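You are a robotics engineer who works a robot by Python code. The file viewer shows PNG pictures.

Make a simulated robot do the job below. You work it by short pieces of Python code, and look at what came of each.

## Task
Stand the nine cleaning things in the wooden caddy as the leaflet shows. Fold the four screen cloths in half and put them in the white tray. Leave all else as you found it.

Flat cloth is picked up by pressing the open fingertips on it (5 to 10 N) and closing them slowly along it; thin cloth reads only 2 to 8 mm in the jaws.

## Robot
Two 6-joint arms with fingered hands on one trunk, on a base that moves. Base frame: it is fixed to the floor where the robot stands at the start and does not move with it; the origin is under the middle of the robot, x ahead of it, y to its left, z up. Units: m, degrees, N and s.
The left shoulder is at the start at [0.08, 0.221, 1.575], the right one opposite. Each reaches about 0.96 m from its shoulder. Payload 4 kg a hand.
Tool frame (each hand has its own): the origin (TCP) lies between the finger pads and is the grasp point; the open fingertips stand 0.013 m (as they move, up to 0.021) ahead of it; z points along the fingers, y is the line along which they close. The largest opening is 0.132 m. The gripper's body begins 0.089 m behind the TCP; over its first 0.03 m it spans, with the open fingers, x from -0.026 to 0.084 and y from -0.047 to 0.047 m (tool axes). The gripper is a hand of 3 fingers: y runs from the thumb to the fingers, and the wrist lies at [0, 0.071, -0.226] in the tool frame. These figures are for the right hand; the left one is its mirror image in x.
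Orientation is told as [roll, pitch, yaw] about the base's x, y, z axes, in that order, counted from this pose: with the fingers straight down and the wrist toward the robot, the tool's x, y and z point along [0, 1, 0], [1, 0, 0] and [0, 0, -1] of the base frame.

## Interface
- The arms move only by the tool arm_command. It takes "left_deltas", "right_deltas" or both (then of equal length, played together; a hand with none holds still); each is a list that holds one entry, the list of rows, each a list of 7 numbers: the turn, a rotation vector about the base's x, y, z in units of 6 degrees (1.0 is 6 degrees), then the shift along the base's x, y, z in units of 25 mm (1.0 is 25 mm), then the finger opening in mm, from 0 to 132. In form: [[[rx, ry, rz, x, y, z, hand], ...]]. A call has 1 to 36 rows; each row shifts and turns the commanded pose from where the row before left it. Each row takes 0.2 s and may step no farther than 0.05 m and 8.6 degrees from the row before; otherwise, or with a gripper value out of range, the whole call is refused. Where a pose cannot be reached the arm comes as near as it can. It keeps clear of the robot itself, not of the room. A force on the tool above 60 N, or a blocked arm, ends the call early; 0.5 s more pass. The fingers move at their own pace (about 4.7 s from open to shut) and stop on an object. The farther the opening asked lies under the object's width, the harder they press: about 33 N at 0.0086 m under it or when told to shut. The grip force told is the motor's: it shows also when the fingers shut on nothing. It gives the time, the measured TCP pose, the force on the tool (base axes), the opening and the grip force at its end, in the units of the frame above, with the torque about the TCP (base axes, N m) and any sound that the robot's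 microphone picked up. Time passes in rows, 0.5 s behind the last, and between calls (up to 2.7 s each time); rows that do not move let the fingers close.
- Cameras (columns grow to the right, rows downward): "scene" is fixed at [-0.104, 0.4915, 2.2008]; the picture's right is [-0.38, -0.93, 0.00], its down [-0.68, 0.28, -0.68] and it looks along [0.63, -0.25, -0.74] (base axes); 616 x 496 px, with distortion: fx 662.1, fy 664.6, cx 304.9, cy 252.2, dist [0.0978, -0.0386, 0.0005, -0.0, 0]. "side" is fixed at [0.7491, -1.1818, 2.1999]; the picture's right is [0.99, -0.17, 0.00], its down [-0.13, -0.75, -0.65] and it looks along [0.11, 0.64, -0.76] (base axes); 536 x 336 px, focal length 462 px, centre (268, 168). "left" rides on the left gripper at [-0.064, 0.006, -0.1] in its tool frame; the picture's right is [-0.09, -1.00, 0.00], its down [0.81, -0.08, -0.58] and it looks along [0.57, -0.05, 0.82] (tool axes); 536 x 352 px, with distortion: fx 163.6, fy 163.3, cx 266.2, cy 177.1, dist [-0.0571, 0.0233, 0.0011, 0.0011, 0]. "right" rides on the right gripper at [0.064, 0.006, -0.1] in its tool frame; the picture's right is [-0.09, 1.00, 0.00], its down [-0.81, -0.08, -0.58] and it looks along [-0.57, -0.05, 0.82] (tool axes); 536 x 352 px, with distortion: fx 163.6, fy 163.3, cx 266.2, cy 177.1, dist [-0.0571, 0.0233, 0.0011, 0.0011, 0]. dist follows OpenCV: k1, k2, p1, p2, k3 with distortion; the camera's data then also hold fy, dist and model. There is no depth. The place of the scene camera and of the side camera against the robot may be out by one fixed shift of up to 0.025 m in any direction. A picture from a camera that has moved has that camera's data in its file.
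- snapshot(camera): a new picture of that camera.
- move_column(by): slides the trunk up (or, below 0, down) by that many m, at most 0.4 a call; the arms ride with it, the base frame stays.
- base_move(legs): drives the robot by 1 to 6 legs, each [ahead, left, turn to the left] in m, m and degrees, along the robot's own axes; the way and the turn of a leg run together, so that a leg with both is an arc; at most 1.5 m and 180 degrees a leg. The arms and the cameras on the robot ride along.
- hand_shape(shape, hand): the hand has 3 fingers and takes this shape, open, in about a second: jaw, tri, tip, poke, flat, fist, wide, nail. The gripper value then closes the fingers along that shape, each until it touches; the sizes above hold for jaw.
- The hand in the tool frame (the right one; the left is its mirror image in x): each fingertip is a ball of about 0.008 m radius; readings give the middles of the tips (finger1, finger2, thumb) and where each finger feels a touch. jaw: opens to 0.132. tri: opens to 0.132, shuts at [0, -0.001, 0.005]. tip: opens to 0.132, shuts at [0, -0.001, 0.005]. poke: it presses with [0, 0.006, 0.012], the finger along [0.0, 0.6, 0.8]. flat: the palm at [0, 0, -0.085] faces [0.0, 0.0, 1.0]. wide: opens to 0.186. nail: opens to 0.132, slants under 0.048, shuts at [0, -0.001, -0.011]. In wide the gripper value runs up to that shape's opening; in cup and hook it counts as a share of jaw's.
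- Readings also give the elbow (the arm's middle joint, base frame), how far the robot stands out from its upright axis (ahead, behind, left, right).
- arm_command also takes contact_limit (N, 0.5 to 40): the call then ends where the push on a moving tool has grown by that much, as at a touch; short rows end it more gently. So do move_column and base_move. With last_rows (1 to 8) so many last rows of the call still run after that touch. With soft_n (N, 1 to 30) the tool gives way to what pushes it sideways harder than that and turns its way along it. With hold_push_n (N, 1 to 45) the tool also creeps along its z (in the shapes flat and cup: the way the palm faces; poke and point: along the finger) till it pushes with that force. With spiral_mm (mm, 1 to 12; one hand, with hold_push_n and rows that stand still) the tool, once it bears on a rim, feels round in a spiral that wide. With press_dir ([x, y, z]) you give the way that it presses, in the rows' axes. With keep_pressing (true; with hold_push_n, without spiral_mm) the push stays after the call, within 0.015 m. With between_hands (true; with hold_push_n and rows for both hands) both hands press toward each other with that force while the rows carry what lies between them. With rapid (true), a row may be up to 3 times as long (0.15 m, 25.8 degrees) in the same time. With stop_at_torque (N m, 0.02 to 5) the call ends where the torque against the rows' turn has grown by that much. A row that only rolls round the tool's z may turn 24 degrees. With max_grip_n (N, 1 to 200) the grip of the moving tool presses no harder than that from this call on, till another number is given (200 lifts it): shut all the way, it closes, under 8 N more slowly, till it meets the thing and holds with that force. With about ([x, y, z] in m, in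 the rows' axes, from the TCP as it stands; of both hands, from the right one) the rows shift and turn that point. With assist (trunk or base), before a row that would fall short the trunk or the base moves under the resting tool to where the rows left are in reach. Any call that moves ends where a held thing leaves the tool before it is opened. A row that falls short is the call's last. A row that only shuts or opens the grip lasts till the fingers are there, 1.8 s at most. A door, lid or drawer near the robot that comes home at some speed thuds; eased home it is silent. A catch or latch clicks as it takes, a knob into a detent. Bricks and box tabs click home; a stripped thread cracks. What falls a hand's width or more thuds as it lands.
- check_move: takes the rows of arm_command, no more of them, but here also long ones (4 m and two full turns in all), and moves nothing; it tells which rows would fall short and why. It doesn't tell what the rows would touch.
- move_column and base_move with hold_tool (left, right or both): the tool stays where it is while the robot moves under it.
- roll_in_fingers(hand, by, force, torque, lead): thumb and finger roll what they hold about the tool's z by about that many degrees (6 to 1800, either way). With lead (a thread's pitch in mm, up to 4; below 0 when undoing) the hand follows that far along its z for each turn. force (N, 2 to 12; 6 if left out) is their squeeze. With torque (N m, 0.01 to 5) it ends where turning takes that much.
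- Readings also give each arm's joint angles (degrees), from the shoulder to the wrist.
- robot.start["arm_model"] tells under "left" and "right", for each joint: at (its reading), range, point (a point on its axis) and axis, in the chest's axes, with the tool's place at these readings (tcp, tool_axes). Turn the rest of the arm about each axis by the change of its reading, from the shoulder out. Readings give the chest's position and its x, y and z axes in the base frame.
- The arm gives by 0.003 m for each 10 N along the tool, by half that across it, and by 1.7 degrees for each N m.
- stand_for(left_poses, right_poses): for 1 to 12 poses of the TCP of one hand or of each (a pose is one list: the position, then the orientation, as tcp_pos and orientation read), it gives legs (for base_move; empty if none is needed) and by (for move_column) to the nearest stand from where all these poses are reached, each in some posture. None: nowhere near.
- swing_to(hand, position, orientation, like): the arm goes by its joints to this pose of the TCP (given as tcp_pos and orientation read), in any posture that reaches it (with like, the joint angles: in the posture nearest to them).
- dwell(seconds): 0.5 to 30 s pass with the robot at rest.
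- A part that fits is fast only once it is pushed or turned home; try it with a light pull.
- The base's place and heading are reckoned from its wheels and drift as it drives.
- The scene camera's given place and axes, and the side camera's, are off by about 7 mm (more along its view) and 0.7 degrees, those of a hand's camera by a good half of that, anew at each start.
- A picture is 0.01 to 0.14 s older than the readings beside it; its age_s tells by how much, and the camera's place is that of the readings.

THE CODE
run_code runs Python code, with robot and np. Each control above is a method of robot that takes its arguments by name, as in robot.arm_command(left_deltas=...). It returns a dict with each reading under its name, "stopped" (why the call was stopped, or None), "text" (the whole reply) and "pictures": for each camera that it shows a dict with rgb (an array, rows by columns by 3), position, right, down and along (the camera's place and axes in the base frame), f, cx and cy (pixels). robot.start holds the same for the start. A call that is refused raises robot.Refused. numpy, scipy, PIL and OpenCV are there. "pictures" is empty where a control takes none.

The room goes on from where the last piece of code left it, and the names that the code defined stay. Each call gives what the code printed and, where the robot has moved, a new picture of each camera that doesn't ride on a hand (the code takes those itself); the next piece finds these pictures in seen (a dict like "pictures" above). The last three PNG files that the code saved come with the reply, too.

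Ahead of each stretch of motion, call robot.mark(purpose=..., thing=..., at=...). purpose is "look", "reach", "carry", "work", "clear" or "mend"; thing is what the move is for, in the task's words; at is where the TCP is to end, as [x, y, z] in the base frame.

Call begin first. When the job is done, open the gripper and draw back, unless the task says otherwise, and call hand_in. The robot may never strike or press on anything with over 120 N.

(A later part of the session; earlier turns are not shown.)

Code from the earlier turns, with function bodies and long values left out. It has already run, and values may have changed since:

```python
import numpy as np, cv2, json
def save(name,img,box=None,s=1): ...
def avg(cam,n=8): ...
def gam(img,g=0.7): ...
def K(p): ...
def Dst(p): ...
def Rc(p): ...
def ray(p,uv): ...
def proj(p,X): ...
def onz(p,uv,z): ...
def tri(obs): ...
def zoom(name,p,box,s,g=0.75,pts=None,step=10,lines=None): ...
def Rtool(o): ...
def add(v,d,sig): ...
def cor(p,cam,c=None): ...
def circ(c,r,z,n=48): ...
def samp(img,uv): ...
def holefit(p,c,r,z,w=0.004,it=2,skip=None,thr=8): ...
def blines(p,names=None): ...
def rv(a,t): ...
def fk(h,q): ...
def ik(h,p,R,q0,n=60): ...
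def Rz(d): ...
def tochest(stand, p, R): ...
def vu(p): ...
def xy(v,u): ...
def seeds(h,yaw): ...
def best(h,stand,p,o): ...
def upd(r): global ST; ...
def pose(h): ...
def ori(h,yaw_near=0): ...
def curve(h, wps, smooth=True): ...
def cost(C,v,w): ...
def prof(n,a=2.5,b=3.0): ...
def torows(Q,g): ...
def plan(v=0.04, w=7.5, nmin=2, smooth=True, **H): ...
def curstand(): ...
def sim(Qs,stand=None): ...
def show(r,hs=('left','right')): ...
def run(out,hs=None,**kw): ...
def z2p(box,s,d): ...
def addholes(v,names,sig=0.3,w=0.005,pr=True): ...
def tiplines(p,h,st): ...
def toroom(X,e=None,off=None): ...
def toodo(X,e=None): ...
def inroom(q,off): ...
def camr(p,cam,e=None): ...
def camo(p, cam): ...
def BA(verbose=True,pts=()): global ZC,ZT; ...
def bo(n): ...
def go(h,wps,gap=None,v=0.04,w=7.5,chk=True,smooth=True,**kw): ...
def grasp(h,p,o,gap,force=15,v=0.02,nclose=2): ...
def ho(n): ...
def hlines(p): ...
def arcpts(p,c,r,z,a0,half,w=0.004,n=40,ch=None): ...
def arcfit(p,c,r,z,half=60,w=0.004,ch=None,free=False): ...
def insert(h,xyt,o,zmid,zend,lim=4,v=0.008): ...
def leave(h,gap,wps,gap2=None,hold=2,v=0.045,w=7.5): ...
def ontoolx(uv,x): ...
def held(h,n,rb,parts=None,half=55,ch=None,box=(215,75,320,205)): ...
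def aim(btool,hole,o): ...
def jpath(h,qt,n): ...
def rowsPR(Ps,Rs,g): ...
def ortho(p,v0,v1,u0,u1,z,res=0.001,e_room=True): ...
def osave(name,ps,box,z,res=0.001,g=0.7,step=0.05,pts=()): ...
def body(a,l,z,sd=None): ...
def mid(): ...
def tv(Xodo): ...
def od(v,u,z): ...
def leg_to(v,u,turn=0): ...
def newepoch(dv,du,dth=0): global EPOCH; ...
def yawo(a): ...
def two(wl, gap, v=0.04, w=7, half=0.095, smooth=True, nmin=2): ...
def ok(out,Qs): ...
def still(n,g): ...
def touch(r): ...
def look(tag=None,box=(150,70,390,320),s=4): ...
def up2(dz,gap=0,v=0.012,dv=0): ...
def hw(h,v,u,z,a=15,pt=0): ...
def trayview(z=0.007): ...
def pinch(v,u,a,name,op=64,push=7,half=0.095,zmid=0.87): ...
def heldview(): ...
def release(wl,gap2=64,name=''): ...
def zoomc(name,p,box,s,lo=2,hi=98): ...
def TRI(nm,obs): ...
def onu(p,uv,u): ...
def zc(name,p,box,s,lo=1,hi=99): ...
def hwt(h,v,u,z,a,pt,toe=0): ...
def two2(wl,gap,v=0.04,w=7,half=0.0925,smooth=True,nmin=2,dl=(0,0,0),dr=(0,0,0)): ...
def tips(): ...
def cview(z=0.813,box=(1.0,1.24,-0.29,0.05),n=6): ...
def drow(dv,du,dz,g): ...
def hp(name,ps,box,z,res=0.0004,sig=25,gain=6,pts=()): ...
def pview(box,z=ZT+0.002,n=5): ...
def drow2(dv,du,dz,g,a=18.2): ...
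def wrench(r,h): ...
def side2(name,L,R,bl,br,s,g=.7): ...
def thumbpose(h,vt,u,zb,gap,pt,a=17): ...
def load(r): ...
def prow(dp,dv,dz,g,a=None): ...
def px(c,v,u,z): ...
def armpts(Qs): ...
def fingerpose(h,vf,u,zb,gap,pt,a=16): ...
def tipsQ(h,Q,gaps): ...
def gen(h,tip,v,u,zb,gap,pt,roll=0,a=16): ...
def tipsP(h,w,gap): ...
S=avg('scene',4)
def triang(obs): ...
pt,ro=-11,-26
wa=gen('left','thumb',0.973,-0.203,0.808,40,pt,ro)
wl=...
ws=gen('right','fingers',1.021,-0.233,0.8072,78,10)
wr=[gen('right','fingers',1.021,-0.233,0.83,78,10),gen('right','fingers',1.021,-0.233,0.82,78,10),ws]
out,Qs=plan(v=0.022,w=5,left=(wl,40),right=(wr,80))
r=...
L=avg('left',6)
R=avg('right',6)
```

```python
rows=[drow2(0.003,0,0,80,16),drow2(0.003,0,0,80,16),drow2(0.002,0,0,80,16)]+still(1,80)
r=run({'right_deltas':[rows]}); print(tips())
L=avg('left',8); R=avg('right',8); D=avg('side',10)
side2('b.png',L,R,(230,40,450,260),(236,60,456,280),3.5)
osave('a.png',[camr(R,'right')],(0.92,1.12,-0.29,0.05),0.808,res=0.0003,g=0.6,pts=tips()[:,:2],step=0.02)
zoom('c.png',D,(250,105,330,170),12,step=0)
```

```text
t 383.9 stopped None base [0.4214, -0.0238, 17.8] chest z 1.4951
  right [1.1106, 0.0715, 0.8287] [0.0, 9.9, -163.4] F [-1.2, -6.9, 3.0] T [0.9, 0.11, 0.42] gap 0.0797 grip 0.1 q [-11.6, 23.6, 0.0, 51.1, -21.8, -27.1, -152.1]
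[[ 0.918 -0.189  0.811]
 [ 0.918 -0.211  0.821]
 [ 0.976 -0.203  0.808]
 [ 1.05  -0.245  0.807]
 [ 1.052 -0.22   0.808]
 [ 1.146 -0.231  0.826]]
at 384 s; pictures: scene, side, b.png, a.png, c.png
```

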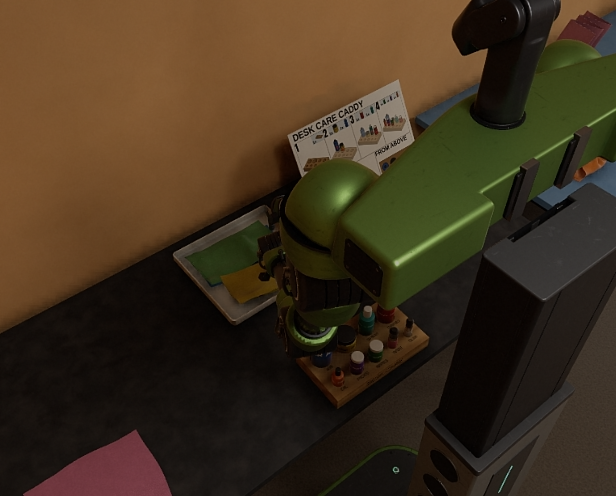

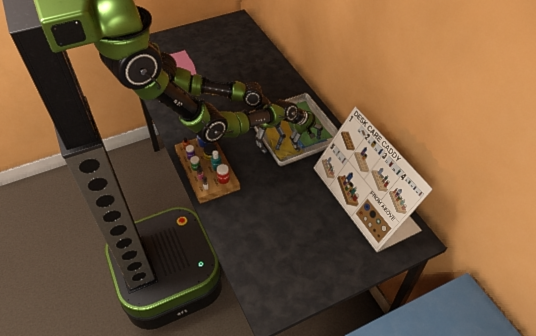

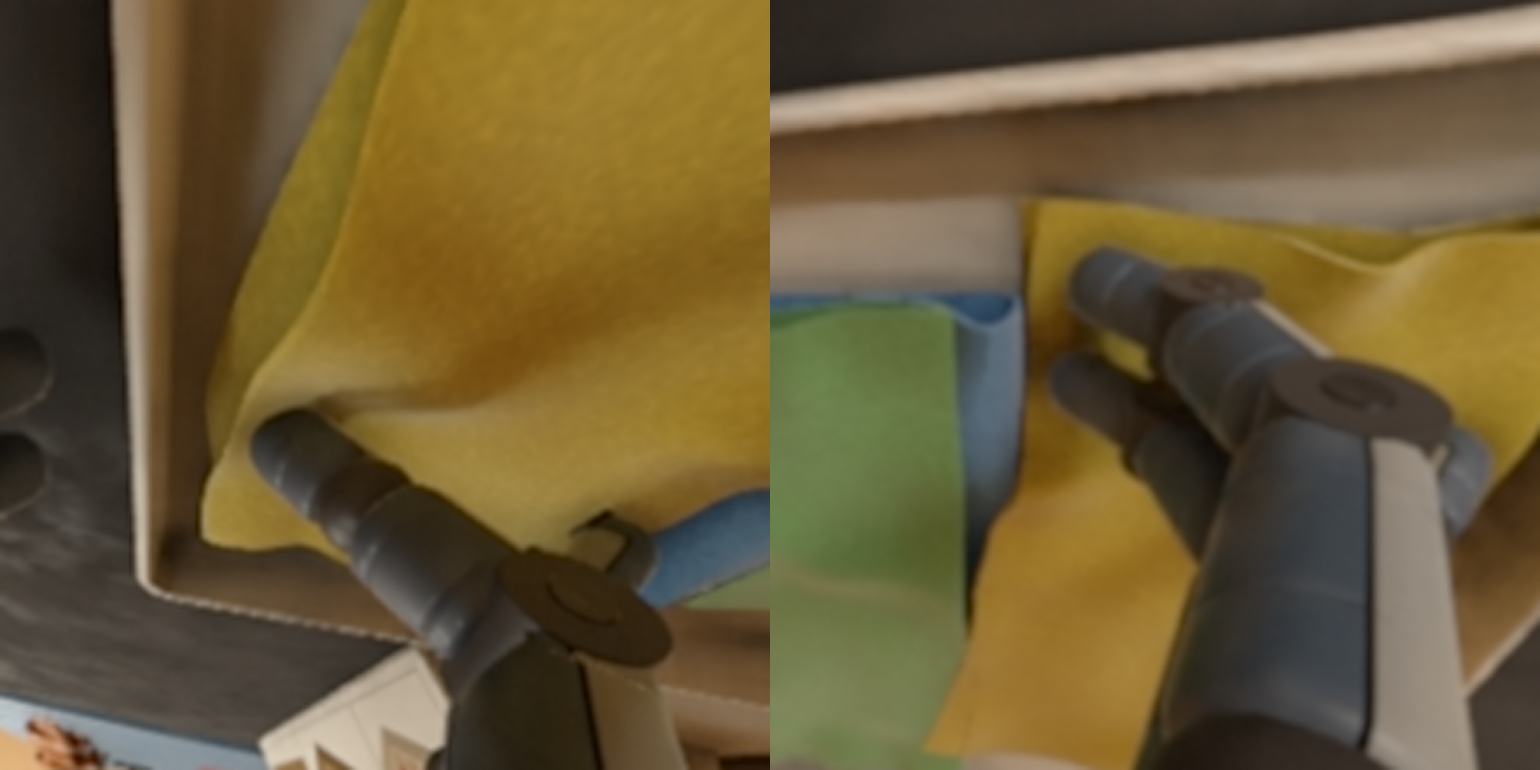

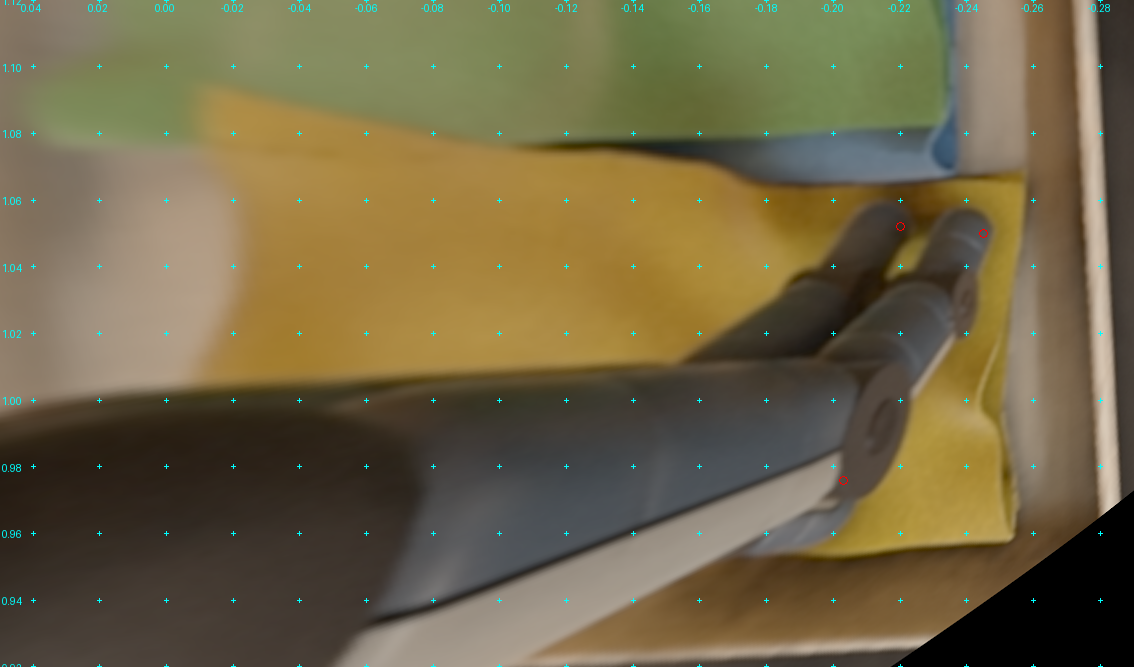

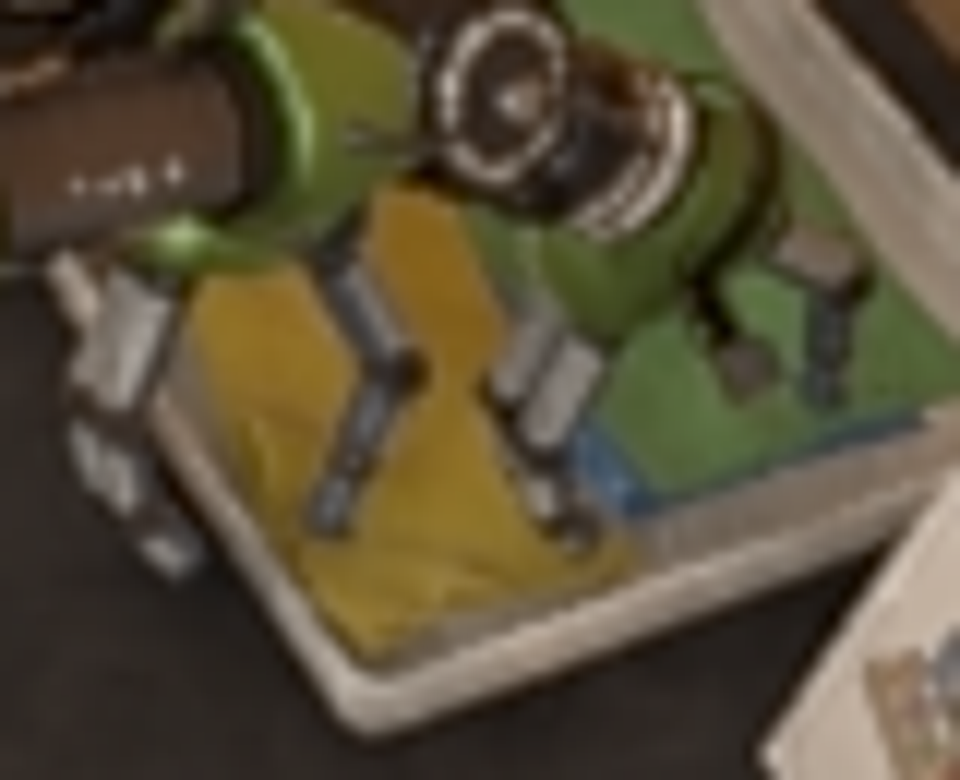

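```python
b=tv(mid()); print(b,curstand(),yawo(15))
hb=15+(curstand()[2]-yawo(15)); print('base heading in room',hb)
c=np.array([*xy(b[0],b[1]),0])+Rz(hb)@np.array([0.463,0.025,0]); cv_,cu_=vu(c)[:2]; print(cv_,cu_)
def endp(h,v,u,z,a,pt,half=0.094):
    s=1 if h=='left' else -1; c=vu(np.array([*xy(v,u),z])+Rz(a)@np.array([0,s*half,0])); return hwt(h,c[0],c[1],z,a,pt,0)
wl=[gen('left','thumb',0.975,-0.201,0.84,40,-11,-26),gen('left','tcp',0.92,-0.12,0.915,40,-5,-12),endp('left',cv_,cu_,0.955,hb,0.3)]
wr=[gen('right','fingers',1.051,-0.233,0.835,80,10),gen('right','tcp',1.04,-0.228,0.91,80,6),endp('right',cv_,cu_,0.955,hb,0.3)]
out,Qs=plan(v=0.032,w=6,left=(wl,40),right=(wr,80))
for h,g0 in(('left',40),('right',80)):
    for i,rw in enumerate(out[h+'_deltas'][0]): rw[6]=float(g0 if Qs[h][i,2]<0.875 else 64)
sim(Qs); ok(out,Qs)
for x,y in zip(Qs['left'],Qs['right']): print(np.round([*tv(x[:3]),x[2],*tv(y[:3]),y[2]],3))
robot.mark(purpose='clear',thing='yellow screen cloth',at=[*map(float,od(cv_,cu_,0.955))])
r=run(out)
L=avg('left',6); R=avg('right',6); S=avg('scene',8); D=avg('side',8)
osave('a.png',[camr(L,'left'),camr(R,'right')],(0.92,1.26,-0.30,0.06),0.809,res=0.0005,g=0.6)
osave('b.png',[camr(S,'scene'),camr(D,'side')],(0.92,1.26,-0.30,0.06),0.809,res=0.0005,g=0.6)
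```

```text
[ 1.02207646 -0.21577105] [0.4214, -0.0238, 17.8, 1.4951] 15.426304748408802
base heading in room 17.3736952515912
1.483643763681234 -0.17161645619313057
left rows 26 min margin 0 at 22 max err 0.2601 elbow z 1.13 q end [ -13.   69.    2.   -6.  -26. -166.]
right rows 26 min margin 0 at 26 max err 0.2430 elbow z 1.14 q end [  -3.   67.    6.   -2.  -28. -172.]
left rows 26 min margin 0 at 22 max err 0.2601 elbow z 1.13 q end [ -13.   69.    2.   -6.  -26. -166.]
right rows 26 min margin 0 at 26 max err 0.2430 elbow z 1.14 q end [  -3.   67.    6.   -2.  -28. -172.]
left hand would fall short: row 16, 17, 18, 19, 20, 21, 22, 23, 24, 25, 26 (row 16: the arm is stretched; short by 0.031 m and 0.0 degrees; no clear posture reaches the last pose from here; it does with the base 0.3 m ahead and 0.0 to the left and the trunk moved by -0.3; with assist the robot looks for a place from which the rows are in reach)
right hand would fall short: row 14, 15, 16, 17, 18, 19, 20, 21, 22, 23, 24, 25, 26 (row 14: the arm is stretched; short by 0.022 m and 0.0 degrees; no clear posture reaches the last pose from here; it does with the base 0.45 m ahead and 0.0 to the left; with assist the robot looks for a place from which the rows are in reach)
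left fingertips at the last pose, as now bent (base frame): [[1.406, 0.325, 0.945], [1.414, 0.302, 0.945], [1.465, 0.331, 0.946]]
right fingertips at the last pose, as now bent (base frame): [[1.454, 0.117, 0.948], [1.448, 0.14, 0.949], [1.543, 0.158, 0.95]]
Traceback (most recent call last):
  File "code148", line 12, in <module>
    sim(Qs); ok(out,Qs)
             ~~^^^^^^^^
  File "code50", line 17, in ok
    if 'fall short' in ck: sim(Qs); print(ck); raise RuntimeError('short')
                                               ^^^^^^^^^^^^^^^^^^^^^^^^^^^
RuntimeError: short
at 384 s; pictures: scene, side
```

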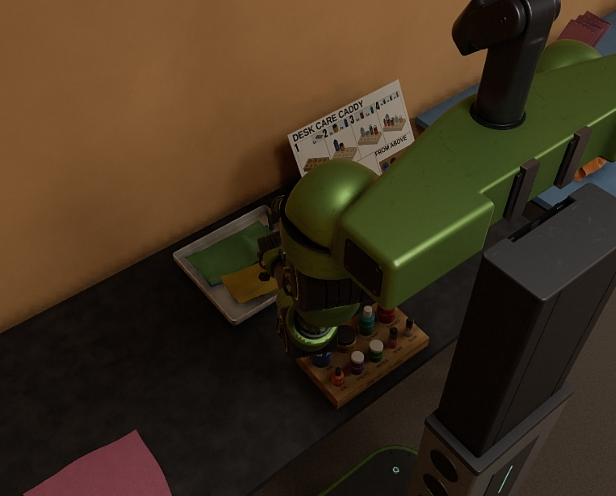

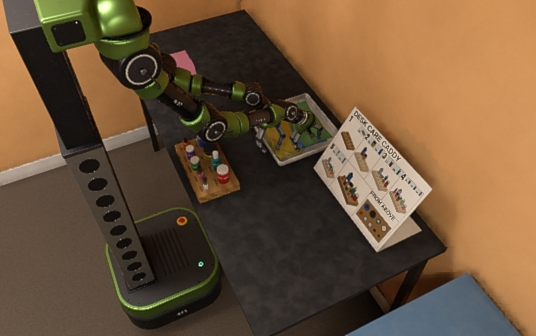

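```python
st=curstand(); b=tv(np.array([st[0],st[1],0])); print('base',b)
c=np.array([*xy(b[0],b[1]),0])+Rz(hb)@np.array([0.463,0.02,0]); cv_,cu_=vu(c)[:2]; print(cv_,cu_)
assert 0.84<cv_<0.9
wl=[gen('left','thumb',0.975,-0.201,0.84,40,-11,-26),gen('left','tcp',0.92,-0.12,0.915,40,-5,-12),endp('left',cv_,cu_,0.955,hb,0.3)]
wr=[gen('right','fingers',1.051,-0.233,0.835,80,10),gen('right','tcp',1.04,-0.228,0.91,80,6),endp('right',cv_,cu_,0.955,hb,0.3)]
out,Qs=plan(v=0.032,w=6,left=(wl,40),right=(wr,80))
for h,g0 in(('left',40),('right',80)):
    for i,rw in enumerate(out[h+'_deltas'][0]): rw[6]=float(g0 if Qs[h][i,2]<0.875 else 64)
sim(Qs); ok(out,Qs)
for x,y in zip(Qs['left'],Qs['right']): print(np.round([*tv(x[:3]),x[2],*tv(y[:3]),y[2]],3))
```

```text
base [ 0.40755658 -0.14013463]
0.8693309671411356 -0.1009757460515098
left rows 12 min margin 12 at 12 max err 0.0001 elbow z 1.12 q end [ -19.   -7.  114.  -13.  -68. -160.]
right rows 12 min margin 11 at 5 max err 0.0001 elbow z 1.12 q end [ -25.   -5.  112.  -17.  -70. -154.]
[ 0.947 -0.2    0.824  1.097 -0.232  0.829]
[ 0.947 -0.2    0.832  1.097 -0.232  0.838]
[ 0.947 -0.198  0.852  1.097 -0.232  0.858]
[ 0.944 -0.186  0.876  1.082 -0.232  0.883]
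[ 0.937 -0.165  0.892  1.058 -0.23   0.9  ]
[ 0.928 -0.141  0.905  1.032 -0.227  0.914]
[ 0.919 -0.118  0.916  1.005 -0.222  0.926]
[ 0.909 -0.094  0.927  0.977 -0.218  0.937]
[ 0.898 -0.071  0.937  0.949 -0.212  0.945]
[ 0.886 -0.047  0.945  0.921 -0.206  0.951]
[ 0.875 -0.026  0.951  0.895 -0.2    0.954]
[ 0.868 -0.012  0.954  0.879 -0.196  0.955]
[ 0.865 -0.007  0.955  0.873 -0.195  0.955]
at 384 s; pictures: scene, side
```

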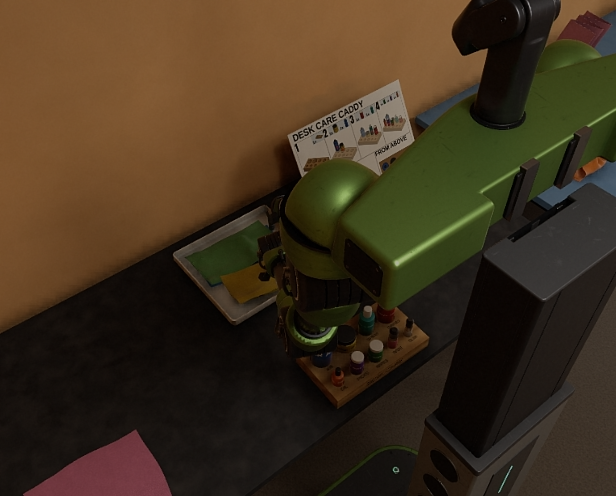

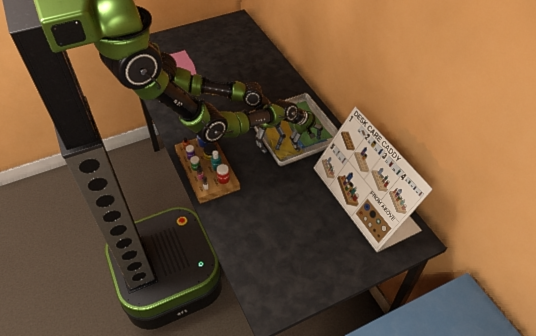

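```python
robot.mark(purpose='clear',thing='yellow screen cloth',at=[*map(float,od(cv_,cu_,0.955))])
r=run(out)
L=avg('left',8); R=avg('right',8); S=avg('scene',8); D=avg('side',8)
osave('a.png',[camr(L,'left'),camr(R,'right')],(0.92,1.26,-0.30,0.06),0.809,res=0.0005,g=0.6)
osave('b.png',[camr(S,'scene'),camr(D,'side')],(0.92,1.26,-0.30,0.06),0.809,res=0.0005,g=0.6)
side2('c.png',L,R,(300,20,536,300),(0,20,236,300),3.3)
```

```text
t 386.8 stopped None base [0.4214, -0.0238, 17.8] chest z 1.4951
  left [0.8255, 0.2267, 0.95] [-0.1, -0.3, -162.1] F [0.4, 0.0, -0.7] T [0.01, 0.03, 0.0] gap 0.0631 grip 0.0 q [-19.3, -7.7, 0.0, 113.7, -13.3, -68.5, -159.9]
  right [0.8857, 0.0475, 0.9542] [-0.1, 0.6, -162.4] F [0.2, -7.0, 1.3] T [1.04, 0.07, 0.27] gap 0.0636 grip 0.1 q [-25.2, -5.6, 0.0, 112.2, -17.2, -69.6, -154.0]
at 387 s; pictures: scene, side, a.png, b.png, c.png
```

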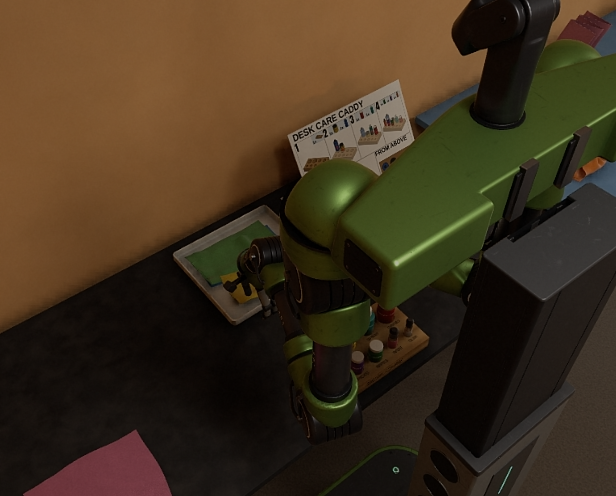

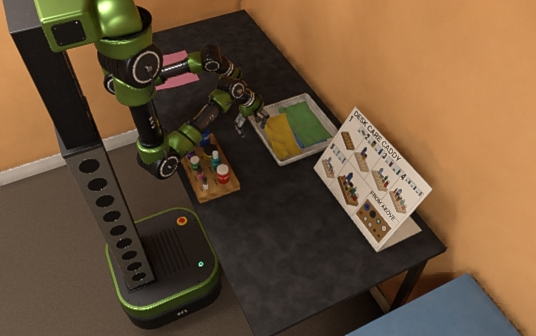

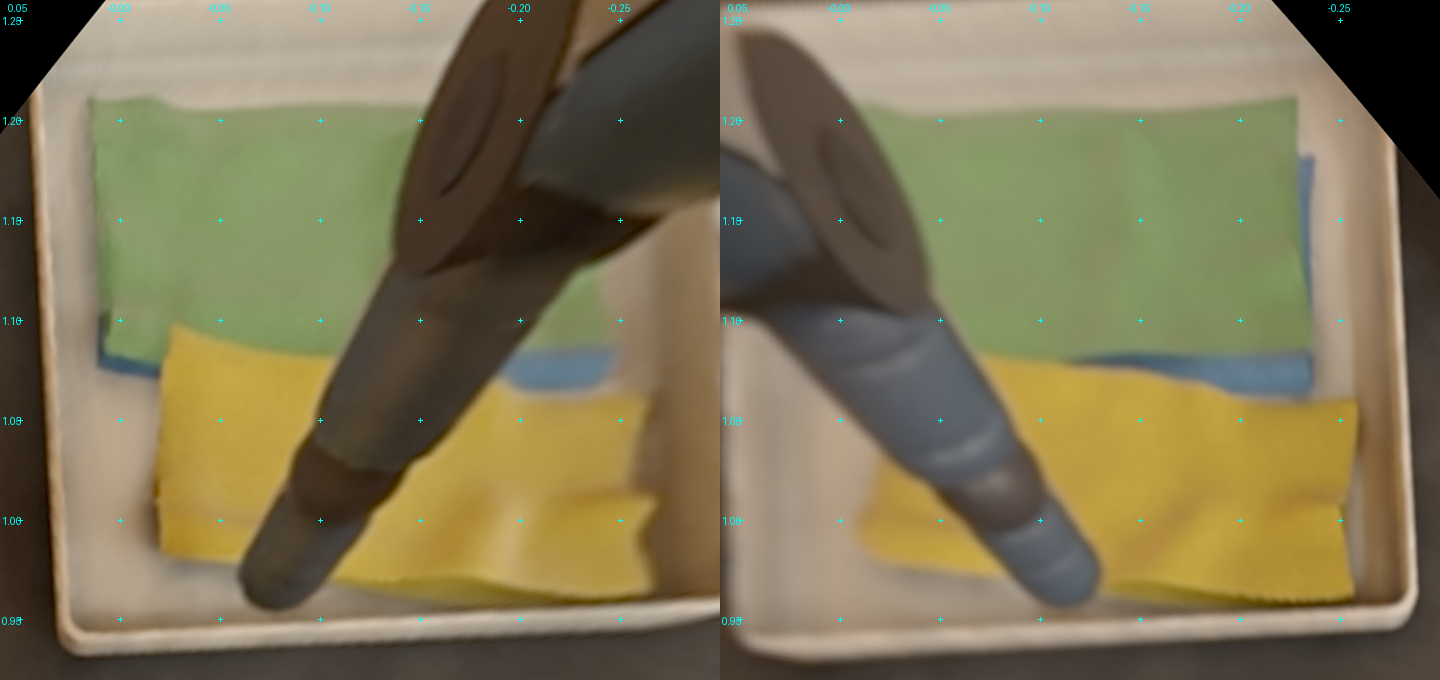

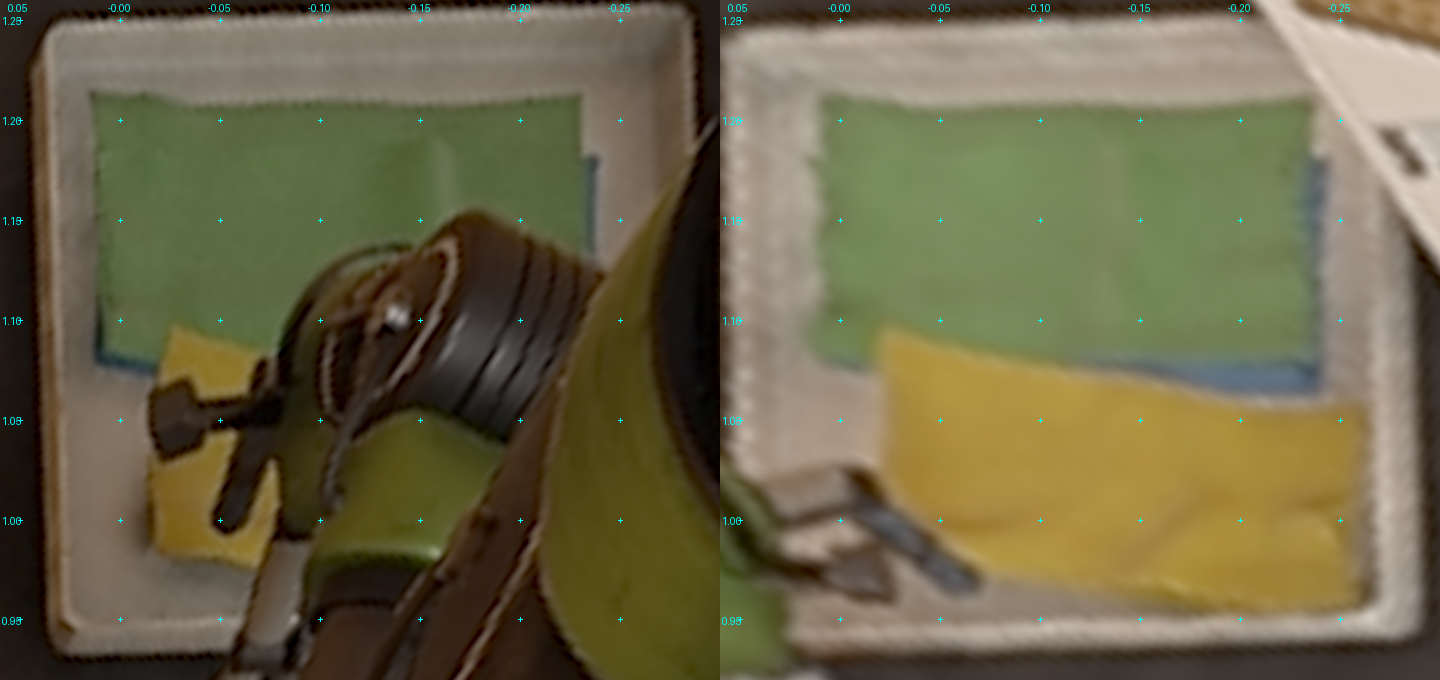

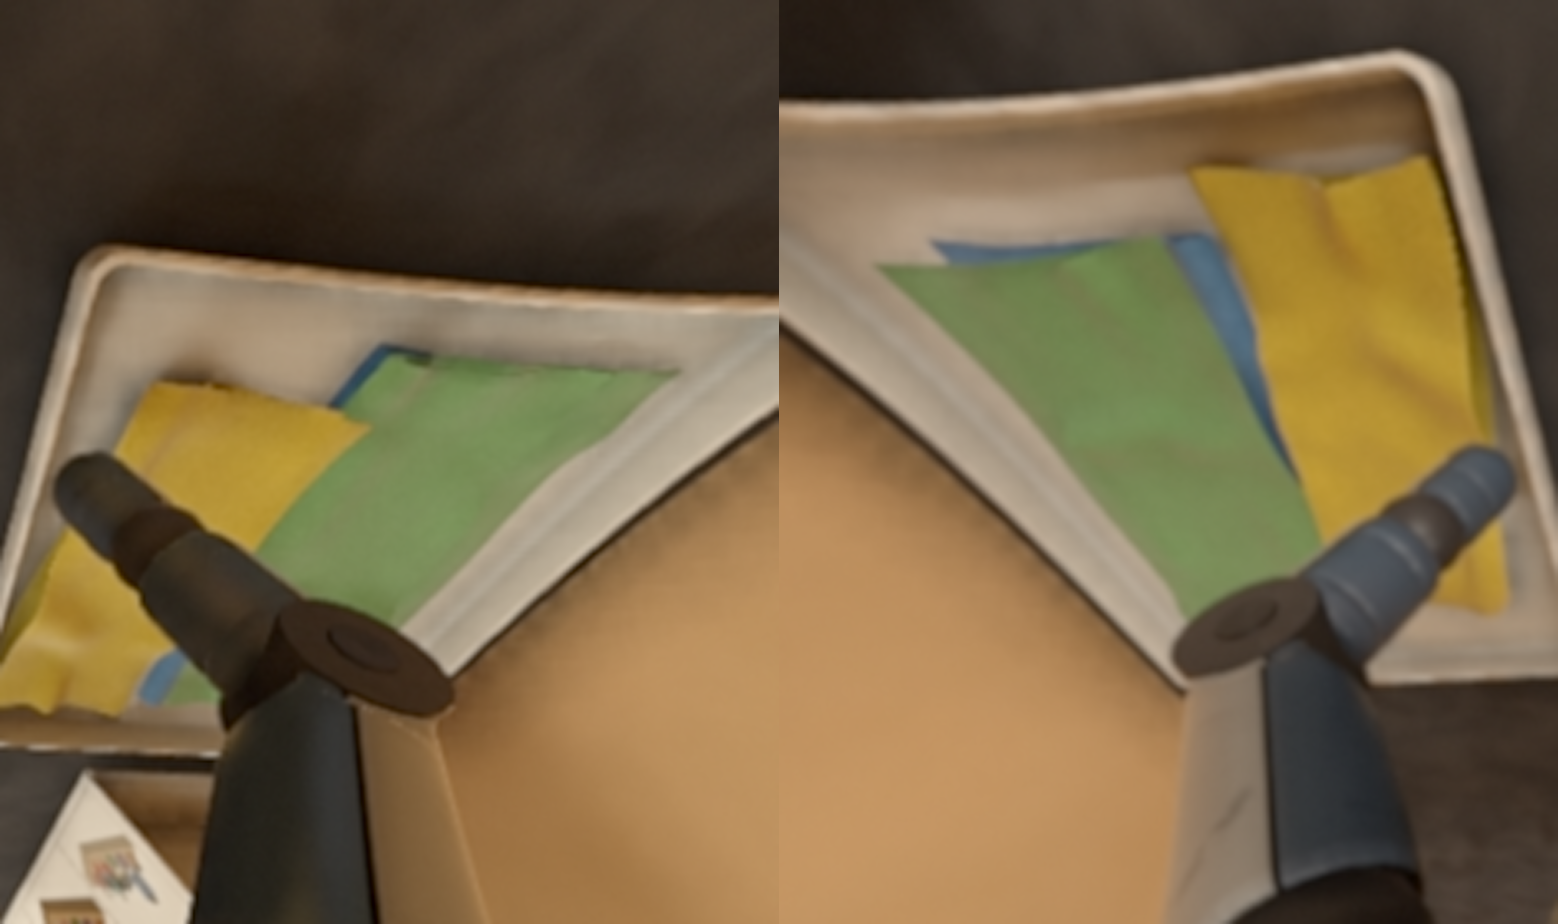

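```python
def leg_base(v,u,turn):
    st=curstand(); d=od(v,u,0)-np.array([st[0],st[1],0]); d[2]=0; l=Rz(st[2]+turn/2).T@d; return [float(l[0]),float(l[1]),float(turn)]
lg=leg_base(0.263,0.49,12.4-hb); print(lg)
robot.mark(purpose='reach',thing='pink screen cloth',at=[*map(float,od(0.728,0.49,0.955))])
r=upd(robot.base_move(legs=[lg])); show(r); print(r['text'][:200]); print(tv(mid()))
L=avg('left',8); R=avg('right',8); S=avg('scene',8); D=avg('side',8)
PK=[(0.5815,0.3722),(0.5923,0.6221),(0.8352,0.3586),(0.8451,0.6092)]
osave('a.png',[camr(L,'left'),camr(R,'right')],(0.54,0.90,0.31,0.67),ZT+0.002,res=0.0005,g=0.7,pts=PK)
osave('b.png',[camr(S,'scene'),camr(D,'side')],(0.92,1.26,-0.30,0.06),0.809,res=0.0005,g=0.6)
```

```text
[-0.14580074170815227, 0.6298479210354057, -4.9736952515912005]
t 390.3 stopped None base [0.1166, 0.548, 13.3] chest z 1.4951
  left [0.5372, 0.763, 0.9502] [0.0, -0.2, -166.8] F [0.0, 0.2, -0.3] T [-0.02, -0.01, -0.02] gap 0.0631 grip 0.0 q [-19.4, -7.6, 0.0, 113.7, -13.4, -68.5, -159.8]
  right [0.5828, 0.5792, 0.9548] [0.0, 0.6, -167.0] F [-0.8, -6.5, 1.9] T [0.97, -0.06, 0.27] gap 0.0636 grip 0.0 q [-25.0, -5.6, 0.0, 112.2, -17.1, -69.6, -154.2]
time_s: 390.3
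left_tcp_pos: [0.5372, 0.763, 0.9502]
left_orientation: [0.0, -0.2, -166.8]
left_contact_force: [0.0, 0.2, -0.3]
left_torque: [-0.02, -0.01, -0.02]
left_finger_gap: 0.0631
left_gripper_f
[0.7260058  0.49286305]
at 390 s; pictures: scene, side, a.png, b.png
```

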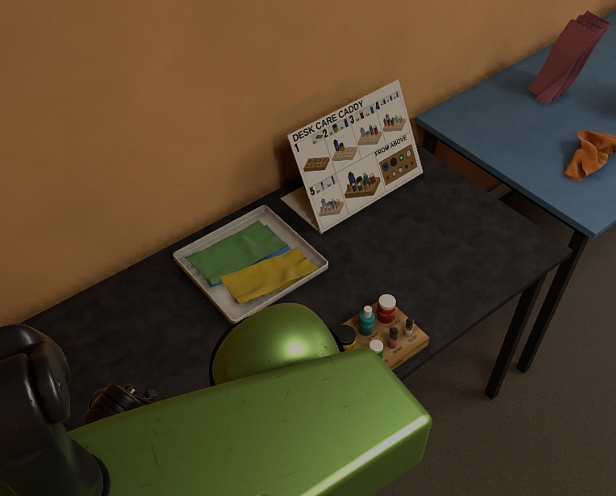

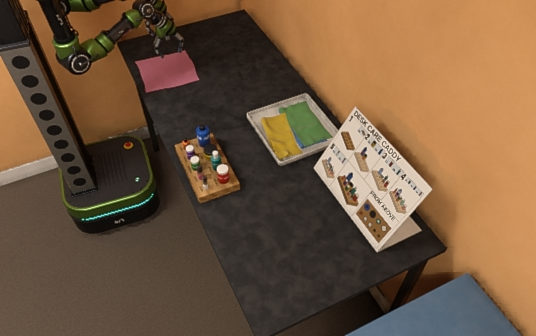

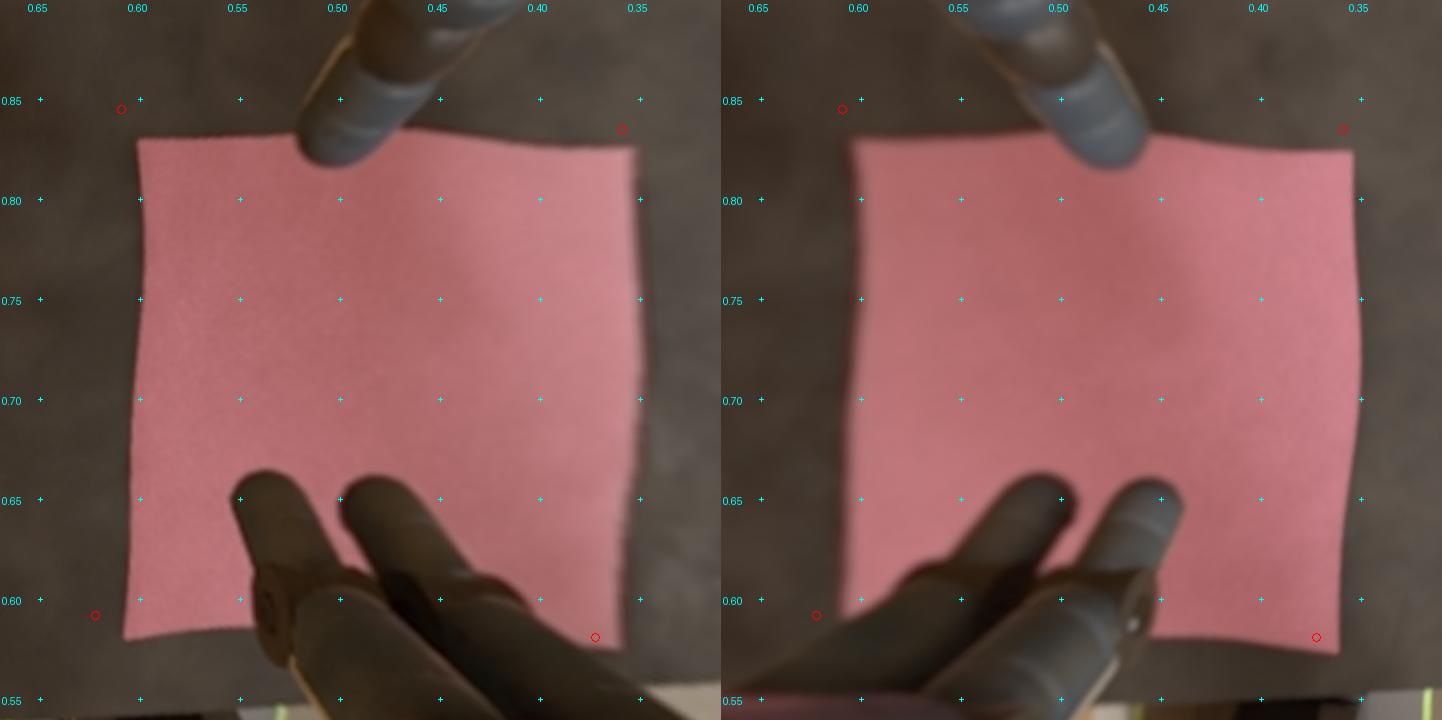

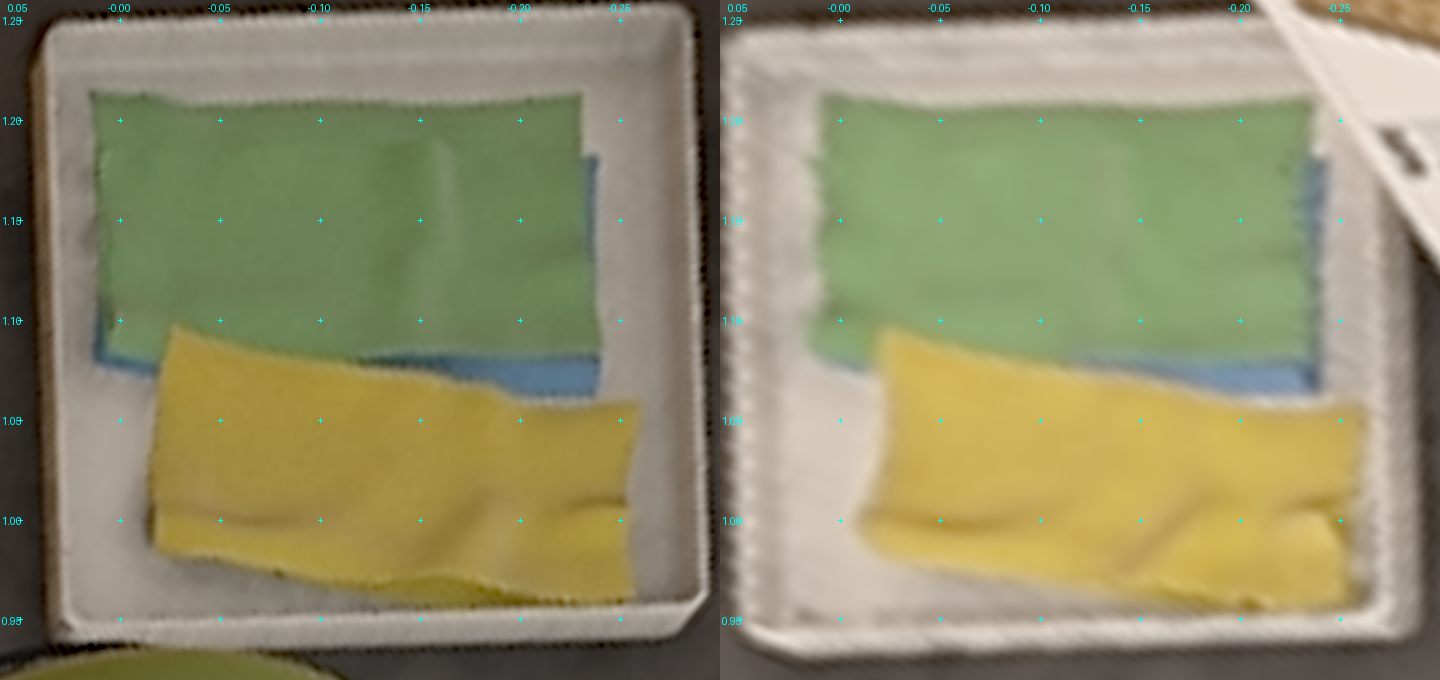

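```python
def edges(c,us,box=(0.54,0.90,0.31,0.67),z=ZT+0.002,res=0.0005):
    o=ortho(c,*box,z,res).astype(float); s=o[...,0]-o[...,1]; v0,v1,u0,u1=box; res_=[]
    for u in us:
        x=int((u1-u)/res); col=s[:,x-4:x+5].mean(1); hi=np.percentile(col,80); lo=np.percentile(col,5); m=np.where(col>(hi+lo)/2)[0]
        res_.append([u,v1-m[-1]*res,v1-m[0]*res])
    r_=np.array(res_); return np.c_[r_,r_[:,1:].mean(1),r_[:,2]-r_[:,1]].round(4)
print(edges(camr(L,'left'),[0.595,0.585,0.575,0.565,0.555,0.375,0.365]))
print(edges(camr(R,'right'),[0.44,0.42,0.40,0.39,0.38,0.37]))
print(edges(camr(R,'right'),[0.595,0.575,0.555])[:,[0,2]], edges(camr(L,'left'),[0.44,0.42,0.40,0.39,0.38])[:,[0,2]])
print(tips(), [tv(pose(h)[0]) for h in('left','right')])
```

```text
[[0.595  0.5825 0.8305 0.7065 0.248 ]
 [0.585  0.584  0.8305 0.7072 0.2465]
 [0.575  0.5855 0.8305 0.708  0.245 ]
 [0.565  0.5865 0.831  0.7088 0.2445]
 [0.555  0.587  0.831  0.709  0.244 ]
 [0.375  0.578  0.826  0.702  0.248 ]
 [0.365  0.577  0.826  0.7015 0.249 ]]
[[0.44   0.582  0.831  0.7065 0.249 ]
 [0.42   0.582  0.8275 0.7048 0.2455]
 [0.4    0.5795 0.825  0.7022 0.2455]
 [0.39   0.578  0.8245 0.7012 0.2465]
 [0.38   0.5765 0.8245 0.7005 0.248 ]
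 [0.37   0.575  0.8245 0.6998 0.2495]]
[[0.595  0.83  ]
 [0.575  0.8295]
 [0.555  0.8305]] [[0.44   0.8325]
 [0.42   0.8295]
 [0.4    0.8265]
 [0.39   0.826 ]
 [0.38   0.826 ]]
[[0.69  0.601 0.937]
 [0.688 0.577 0.937]
 [0.769 0.586 0.938]
 [0.684 0.388 0.941]
 [0.684 0.412 0.942]
 [0.765 0.397 0.944]] [array([0.72847249, 0.58751698]), array([0.72353911, 0.39820913])]
at 390 s; pictures: none, as the robot has not moved
```

```python
A=12.96; vc,uc=0.719,0.478
out,Qs=two([(vc,uc,0.87,A,0.3),(vc,uc,0.8185,A,0.3)],64,v=0.028,half=0.094); sim(Qs); ok(out,Qs)
for k in out: out[k][0]+=still(2,64)
robot.mark(purpose='reach',thing='pink screen cloth',at=[*map(float,od(vc,uc,0.816))])
r=run(out)
BASE={h:(np.array(r[h+'_mean force']),np.array(r[h+'_torque'])) for h in('left','right')}
print(tips())
L=avg('left',6); R=avg('right',6)
osave('a.png',[camr(L,'left'),camr(R,'right')],(0.54,0.90,0.31,0.67),ZT+0.002,res=0.0005,g=0.7,pts=tips()[:,:2])
print(edges(camr(L,'left'),[0.595,0.585,0.575,0.565])); print(edges(camr(R,'right'),[0.39,0.38,0.37,0.365]))
```

```text
left rows 8 min margin 12 at 0 max err 0.0001 elbow z 1.12 q end [ -23.   -7.   91.  -20.  -47. -149.]
right rows 8 min margin 18 at 0 max err 0.0001 elbow z 1.12 q end [ -23.   -7.   91.  -20.  -48. -148.]
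t 392.5 stopped None base [0.1204, 0.5489, 12.9] chest z 1.4951
  left [0.5366, 0.7443, 0.8186] [0.1, 0.1, -166.8] F [-0.1, -0.3, 0.2] T [0.04, -0.03, 0.02] gap 0.0631 grip 0.1 q [-22.2, -7.3, 0.0, 91.3, -19.3, -47.6, -149.3]
  right [0.5799, 0.561, 0.8187] [-0.1, 0.3, -166.6] F [0.0, -6.4, 2.2] T [0.93, 0.06, 0.27] gap 0.0636 grip 0.2 q [-23.2, -7.0, 0.0, 91.0, -19.9, -47.6, -148.4]
[[0.684 0.583 0.806]
 [0.683 0.559 0.805]
 [0.763 0.568 0.806]
 [0.676 0.371 0.805]
 [0.676 0.395 0.807]
 [0.758 0.38  0.807]]
[[0.595  0.584  0.8295 0.7068 0.2455]
 [0.585  0.5855 0.8295 0.7075 0.244 ]
 [0.575  0.587  0.8295 0.7083 0.2425]
 [0.565  0.588  0.8305 0.7093 0.2425]]
[[0.39   0.578  0.8235 0.7008 0.2455]
 [0.38   0.577  0.8225 0.6998 0.2455]
 [0.37   0.576  0.8225 0.6992 0.2465]
 [0.365  0.575  0.8225 0.6988 0.2475]]
at 393 s; pictures: scene, side, a.png
```

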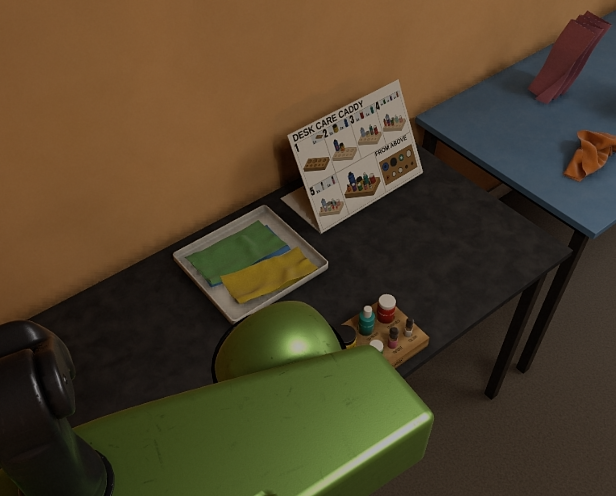

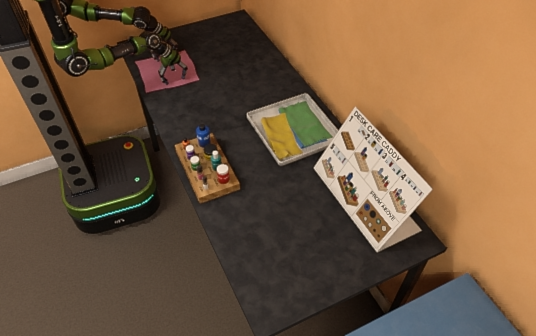

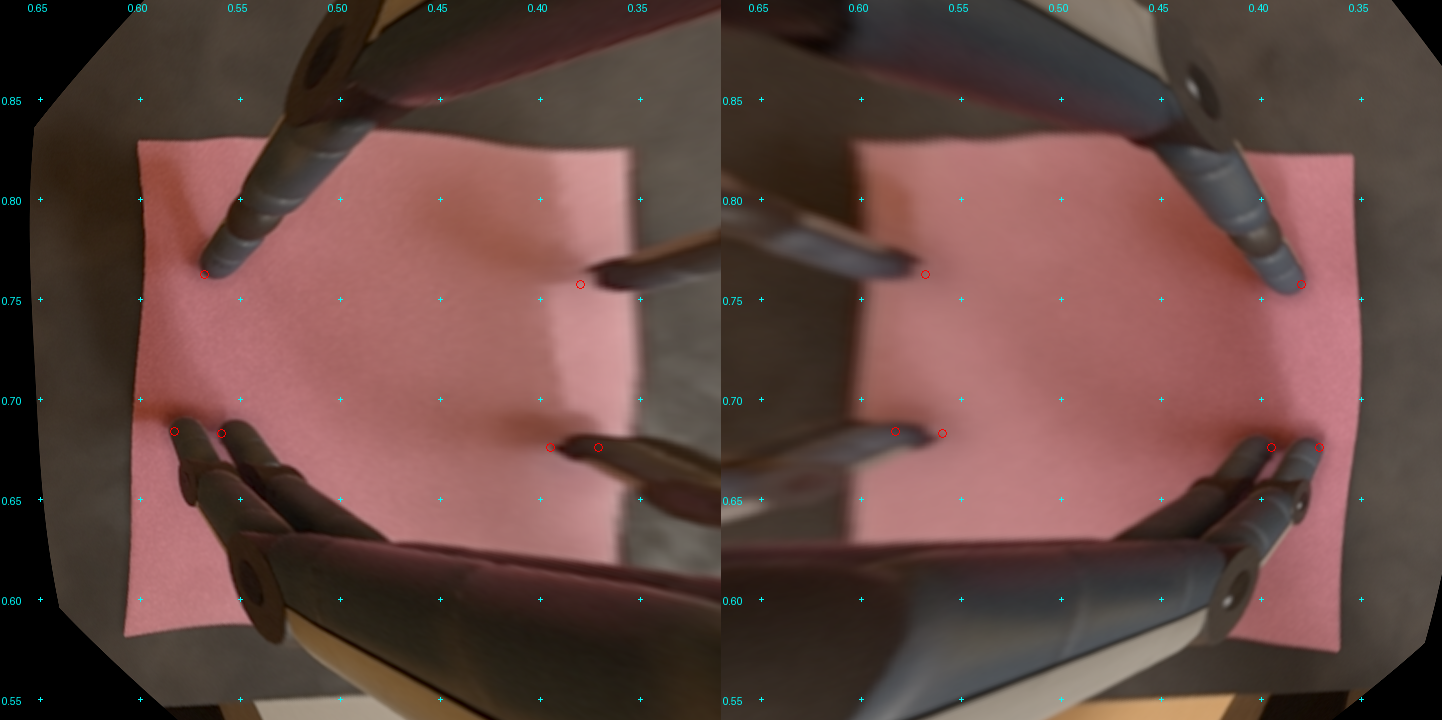

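```python
robot.mark(purpose='work',thing='pink screen cloth',at=[*map(float,od(vc,uc,0.814))])
r=run({'left_deltas':[[prow(0.4,0,-0.002,64)]+still(5,64)],'right_deltas':[[prow(0.2,-0.0018,-0.002,64)]+still(5,64)]},hold_push_n=7)
o=load(r); print(tips()); touch(r)
```

```text
t 394.1 stopped None base [0.1204, 0.5489, 12.9] chest z 1.4952
  left [0.5368, 0.7441, 0.8154] [-0.1, 0.3, -166.8] F [0.0, 0.0, 8.2] T [0.01, 0.28, -0.01] gap 0.0634 grip 0.1 q [-22.3, -7.2, 0.0, 90.5, -19.8, -46.9, -148.8]
  right [0.5781, 0.5607, 0.815] [0.0, 0.0, -166.5] F [-0.5, -6.3, 7.3] T [0.9, 0.19, 0.27] gap 0.0638 grip 0.1 q [-23.3, -6.9, 0.0, 90.1, -19.9, -47.3, -148.2]
left N thumb 0.2 fingers 7.8  Fv -0.0  tips y [ 0.0405  0.0399 -0.0405] z [0.0049 0.0051 0.0043]
right N thumb 1.1 fingers 4.4  Fv -0.2  tips y [ 0.0396  0.0402 -0.0418] z [0.0051 0.004  0.0037]
[[0.683 0.584 0.802]
 [0.683 0.559 0.802]
 [0.764 0.568 0.803]
 [0.674 0.371 0.802]
 [0.674 0.395 0.803]
 [0.756 0.381 0.803]]
{'left_mean force': [-0.31, 0.06, 7.27], 'left_fingertips': [[-0.0127, 0.0405, 0.0049], [0.0123, 0.0399, 0.0051], [-0.0002, -0.0405, 0.0043]], 'right_mean force': [-0.62, -6.33, 4.37], 'right_fingertips': [[0.012, 0.0396, 0.0051], [-0.0117, 0.0402, 0.004], [-0.0004, -0.0418, 0.0037]]}
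at 394 s; pictures: scene, side
```

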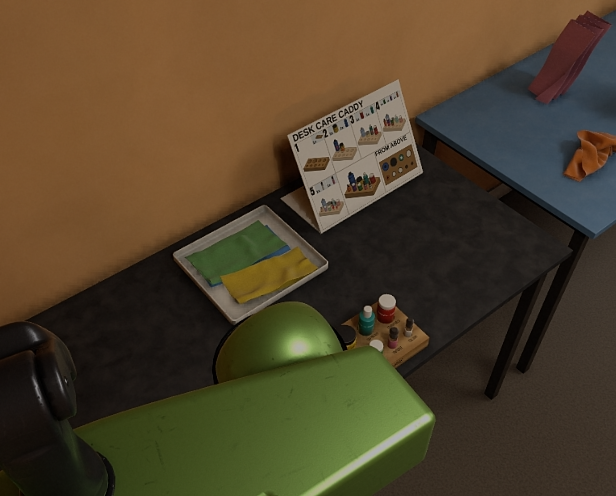

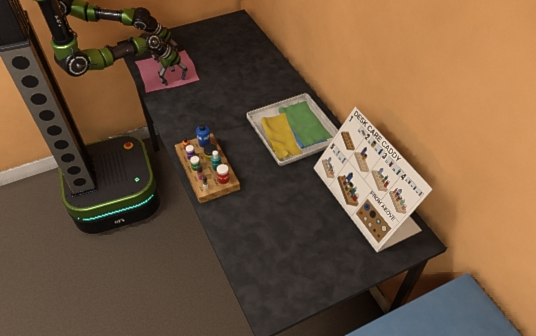

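```python
rows=still(1,64)+still(3,0)
r=run({'left_deltas':[rows],'right_deltas':[rows]},hold_push_n=7); touch(r)
L=avg('left',6); R=avg('right',6); tp=tips(); print(tp)
osave('a.png',[camr(L,'left'),camr(R,'right')],(0.54,0.90,0.31,0.67),ZT+0.002,res=0.0005,g=0.7,pts=tp[:,:2])
side2('b.png',L,R,(160,60,380,280),(156,60,376,280),3.6)
```

```text
t 398.4 stopped None base [0.1204, 0.549, 12.9] chest z 1.4952
  left [0.5391, 0.7442, 0.8143] [0.0, 0.9, -166.8] F [3.1, 0.4, 7.7] T [0.01, -0.01, 0.0] gap 0.0062 grip 24.9 q [-22.4, -7.2, 0.0, 90.2, -20.4, -46.1, -148.2]
  right [0.5794, 0.5621, 0.814] [-0.2, 0.4, -166.6] F [0.6, -4.4, 7.8] T [0.96, -0.09, 0.24] gap 0.006 grip 25.2 q [-23.3, -6.9, 0.0, 90.0, -20.2, -46.7, -147.7]
{'left_mean force': [-0.21, 0.4, 6.58], 'left_fingertips': [[-0.0116, 0.019, 0.0038], [0.0125, 0.0178, 0.0044], [-0.0005, 0.0113, -0.003]], 'right_mean force': [-1.14, -6.34, 6.48], 'right_fingertips': [[0.0121, 0.0179, 0.0041], [-0.0124, 0.0169, 0.0037], [-0.0005, 0.0099, -0.0031]]}
[[0.707 0.581 0.802]
 [0.707 0.557 0.802]
 [0.714 0.57  0.809]
 [0.697 0.371 0.802]
 [0.699 0.396 0.802]
 [0.706 0.383 0.809]]
at 398 s; pictures: scene, side, a.png, b.png
```

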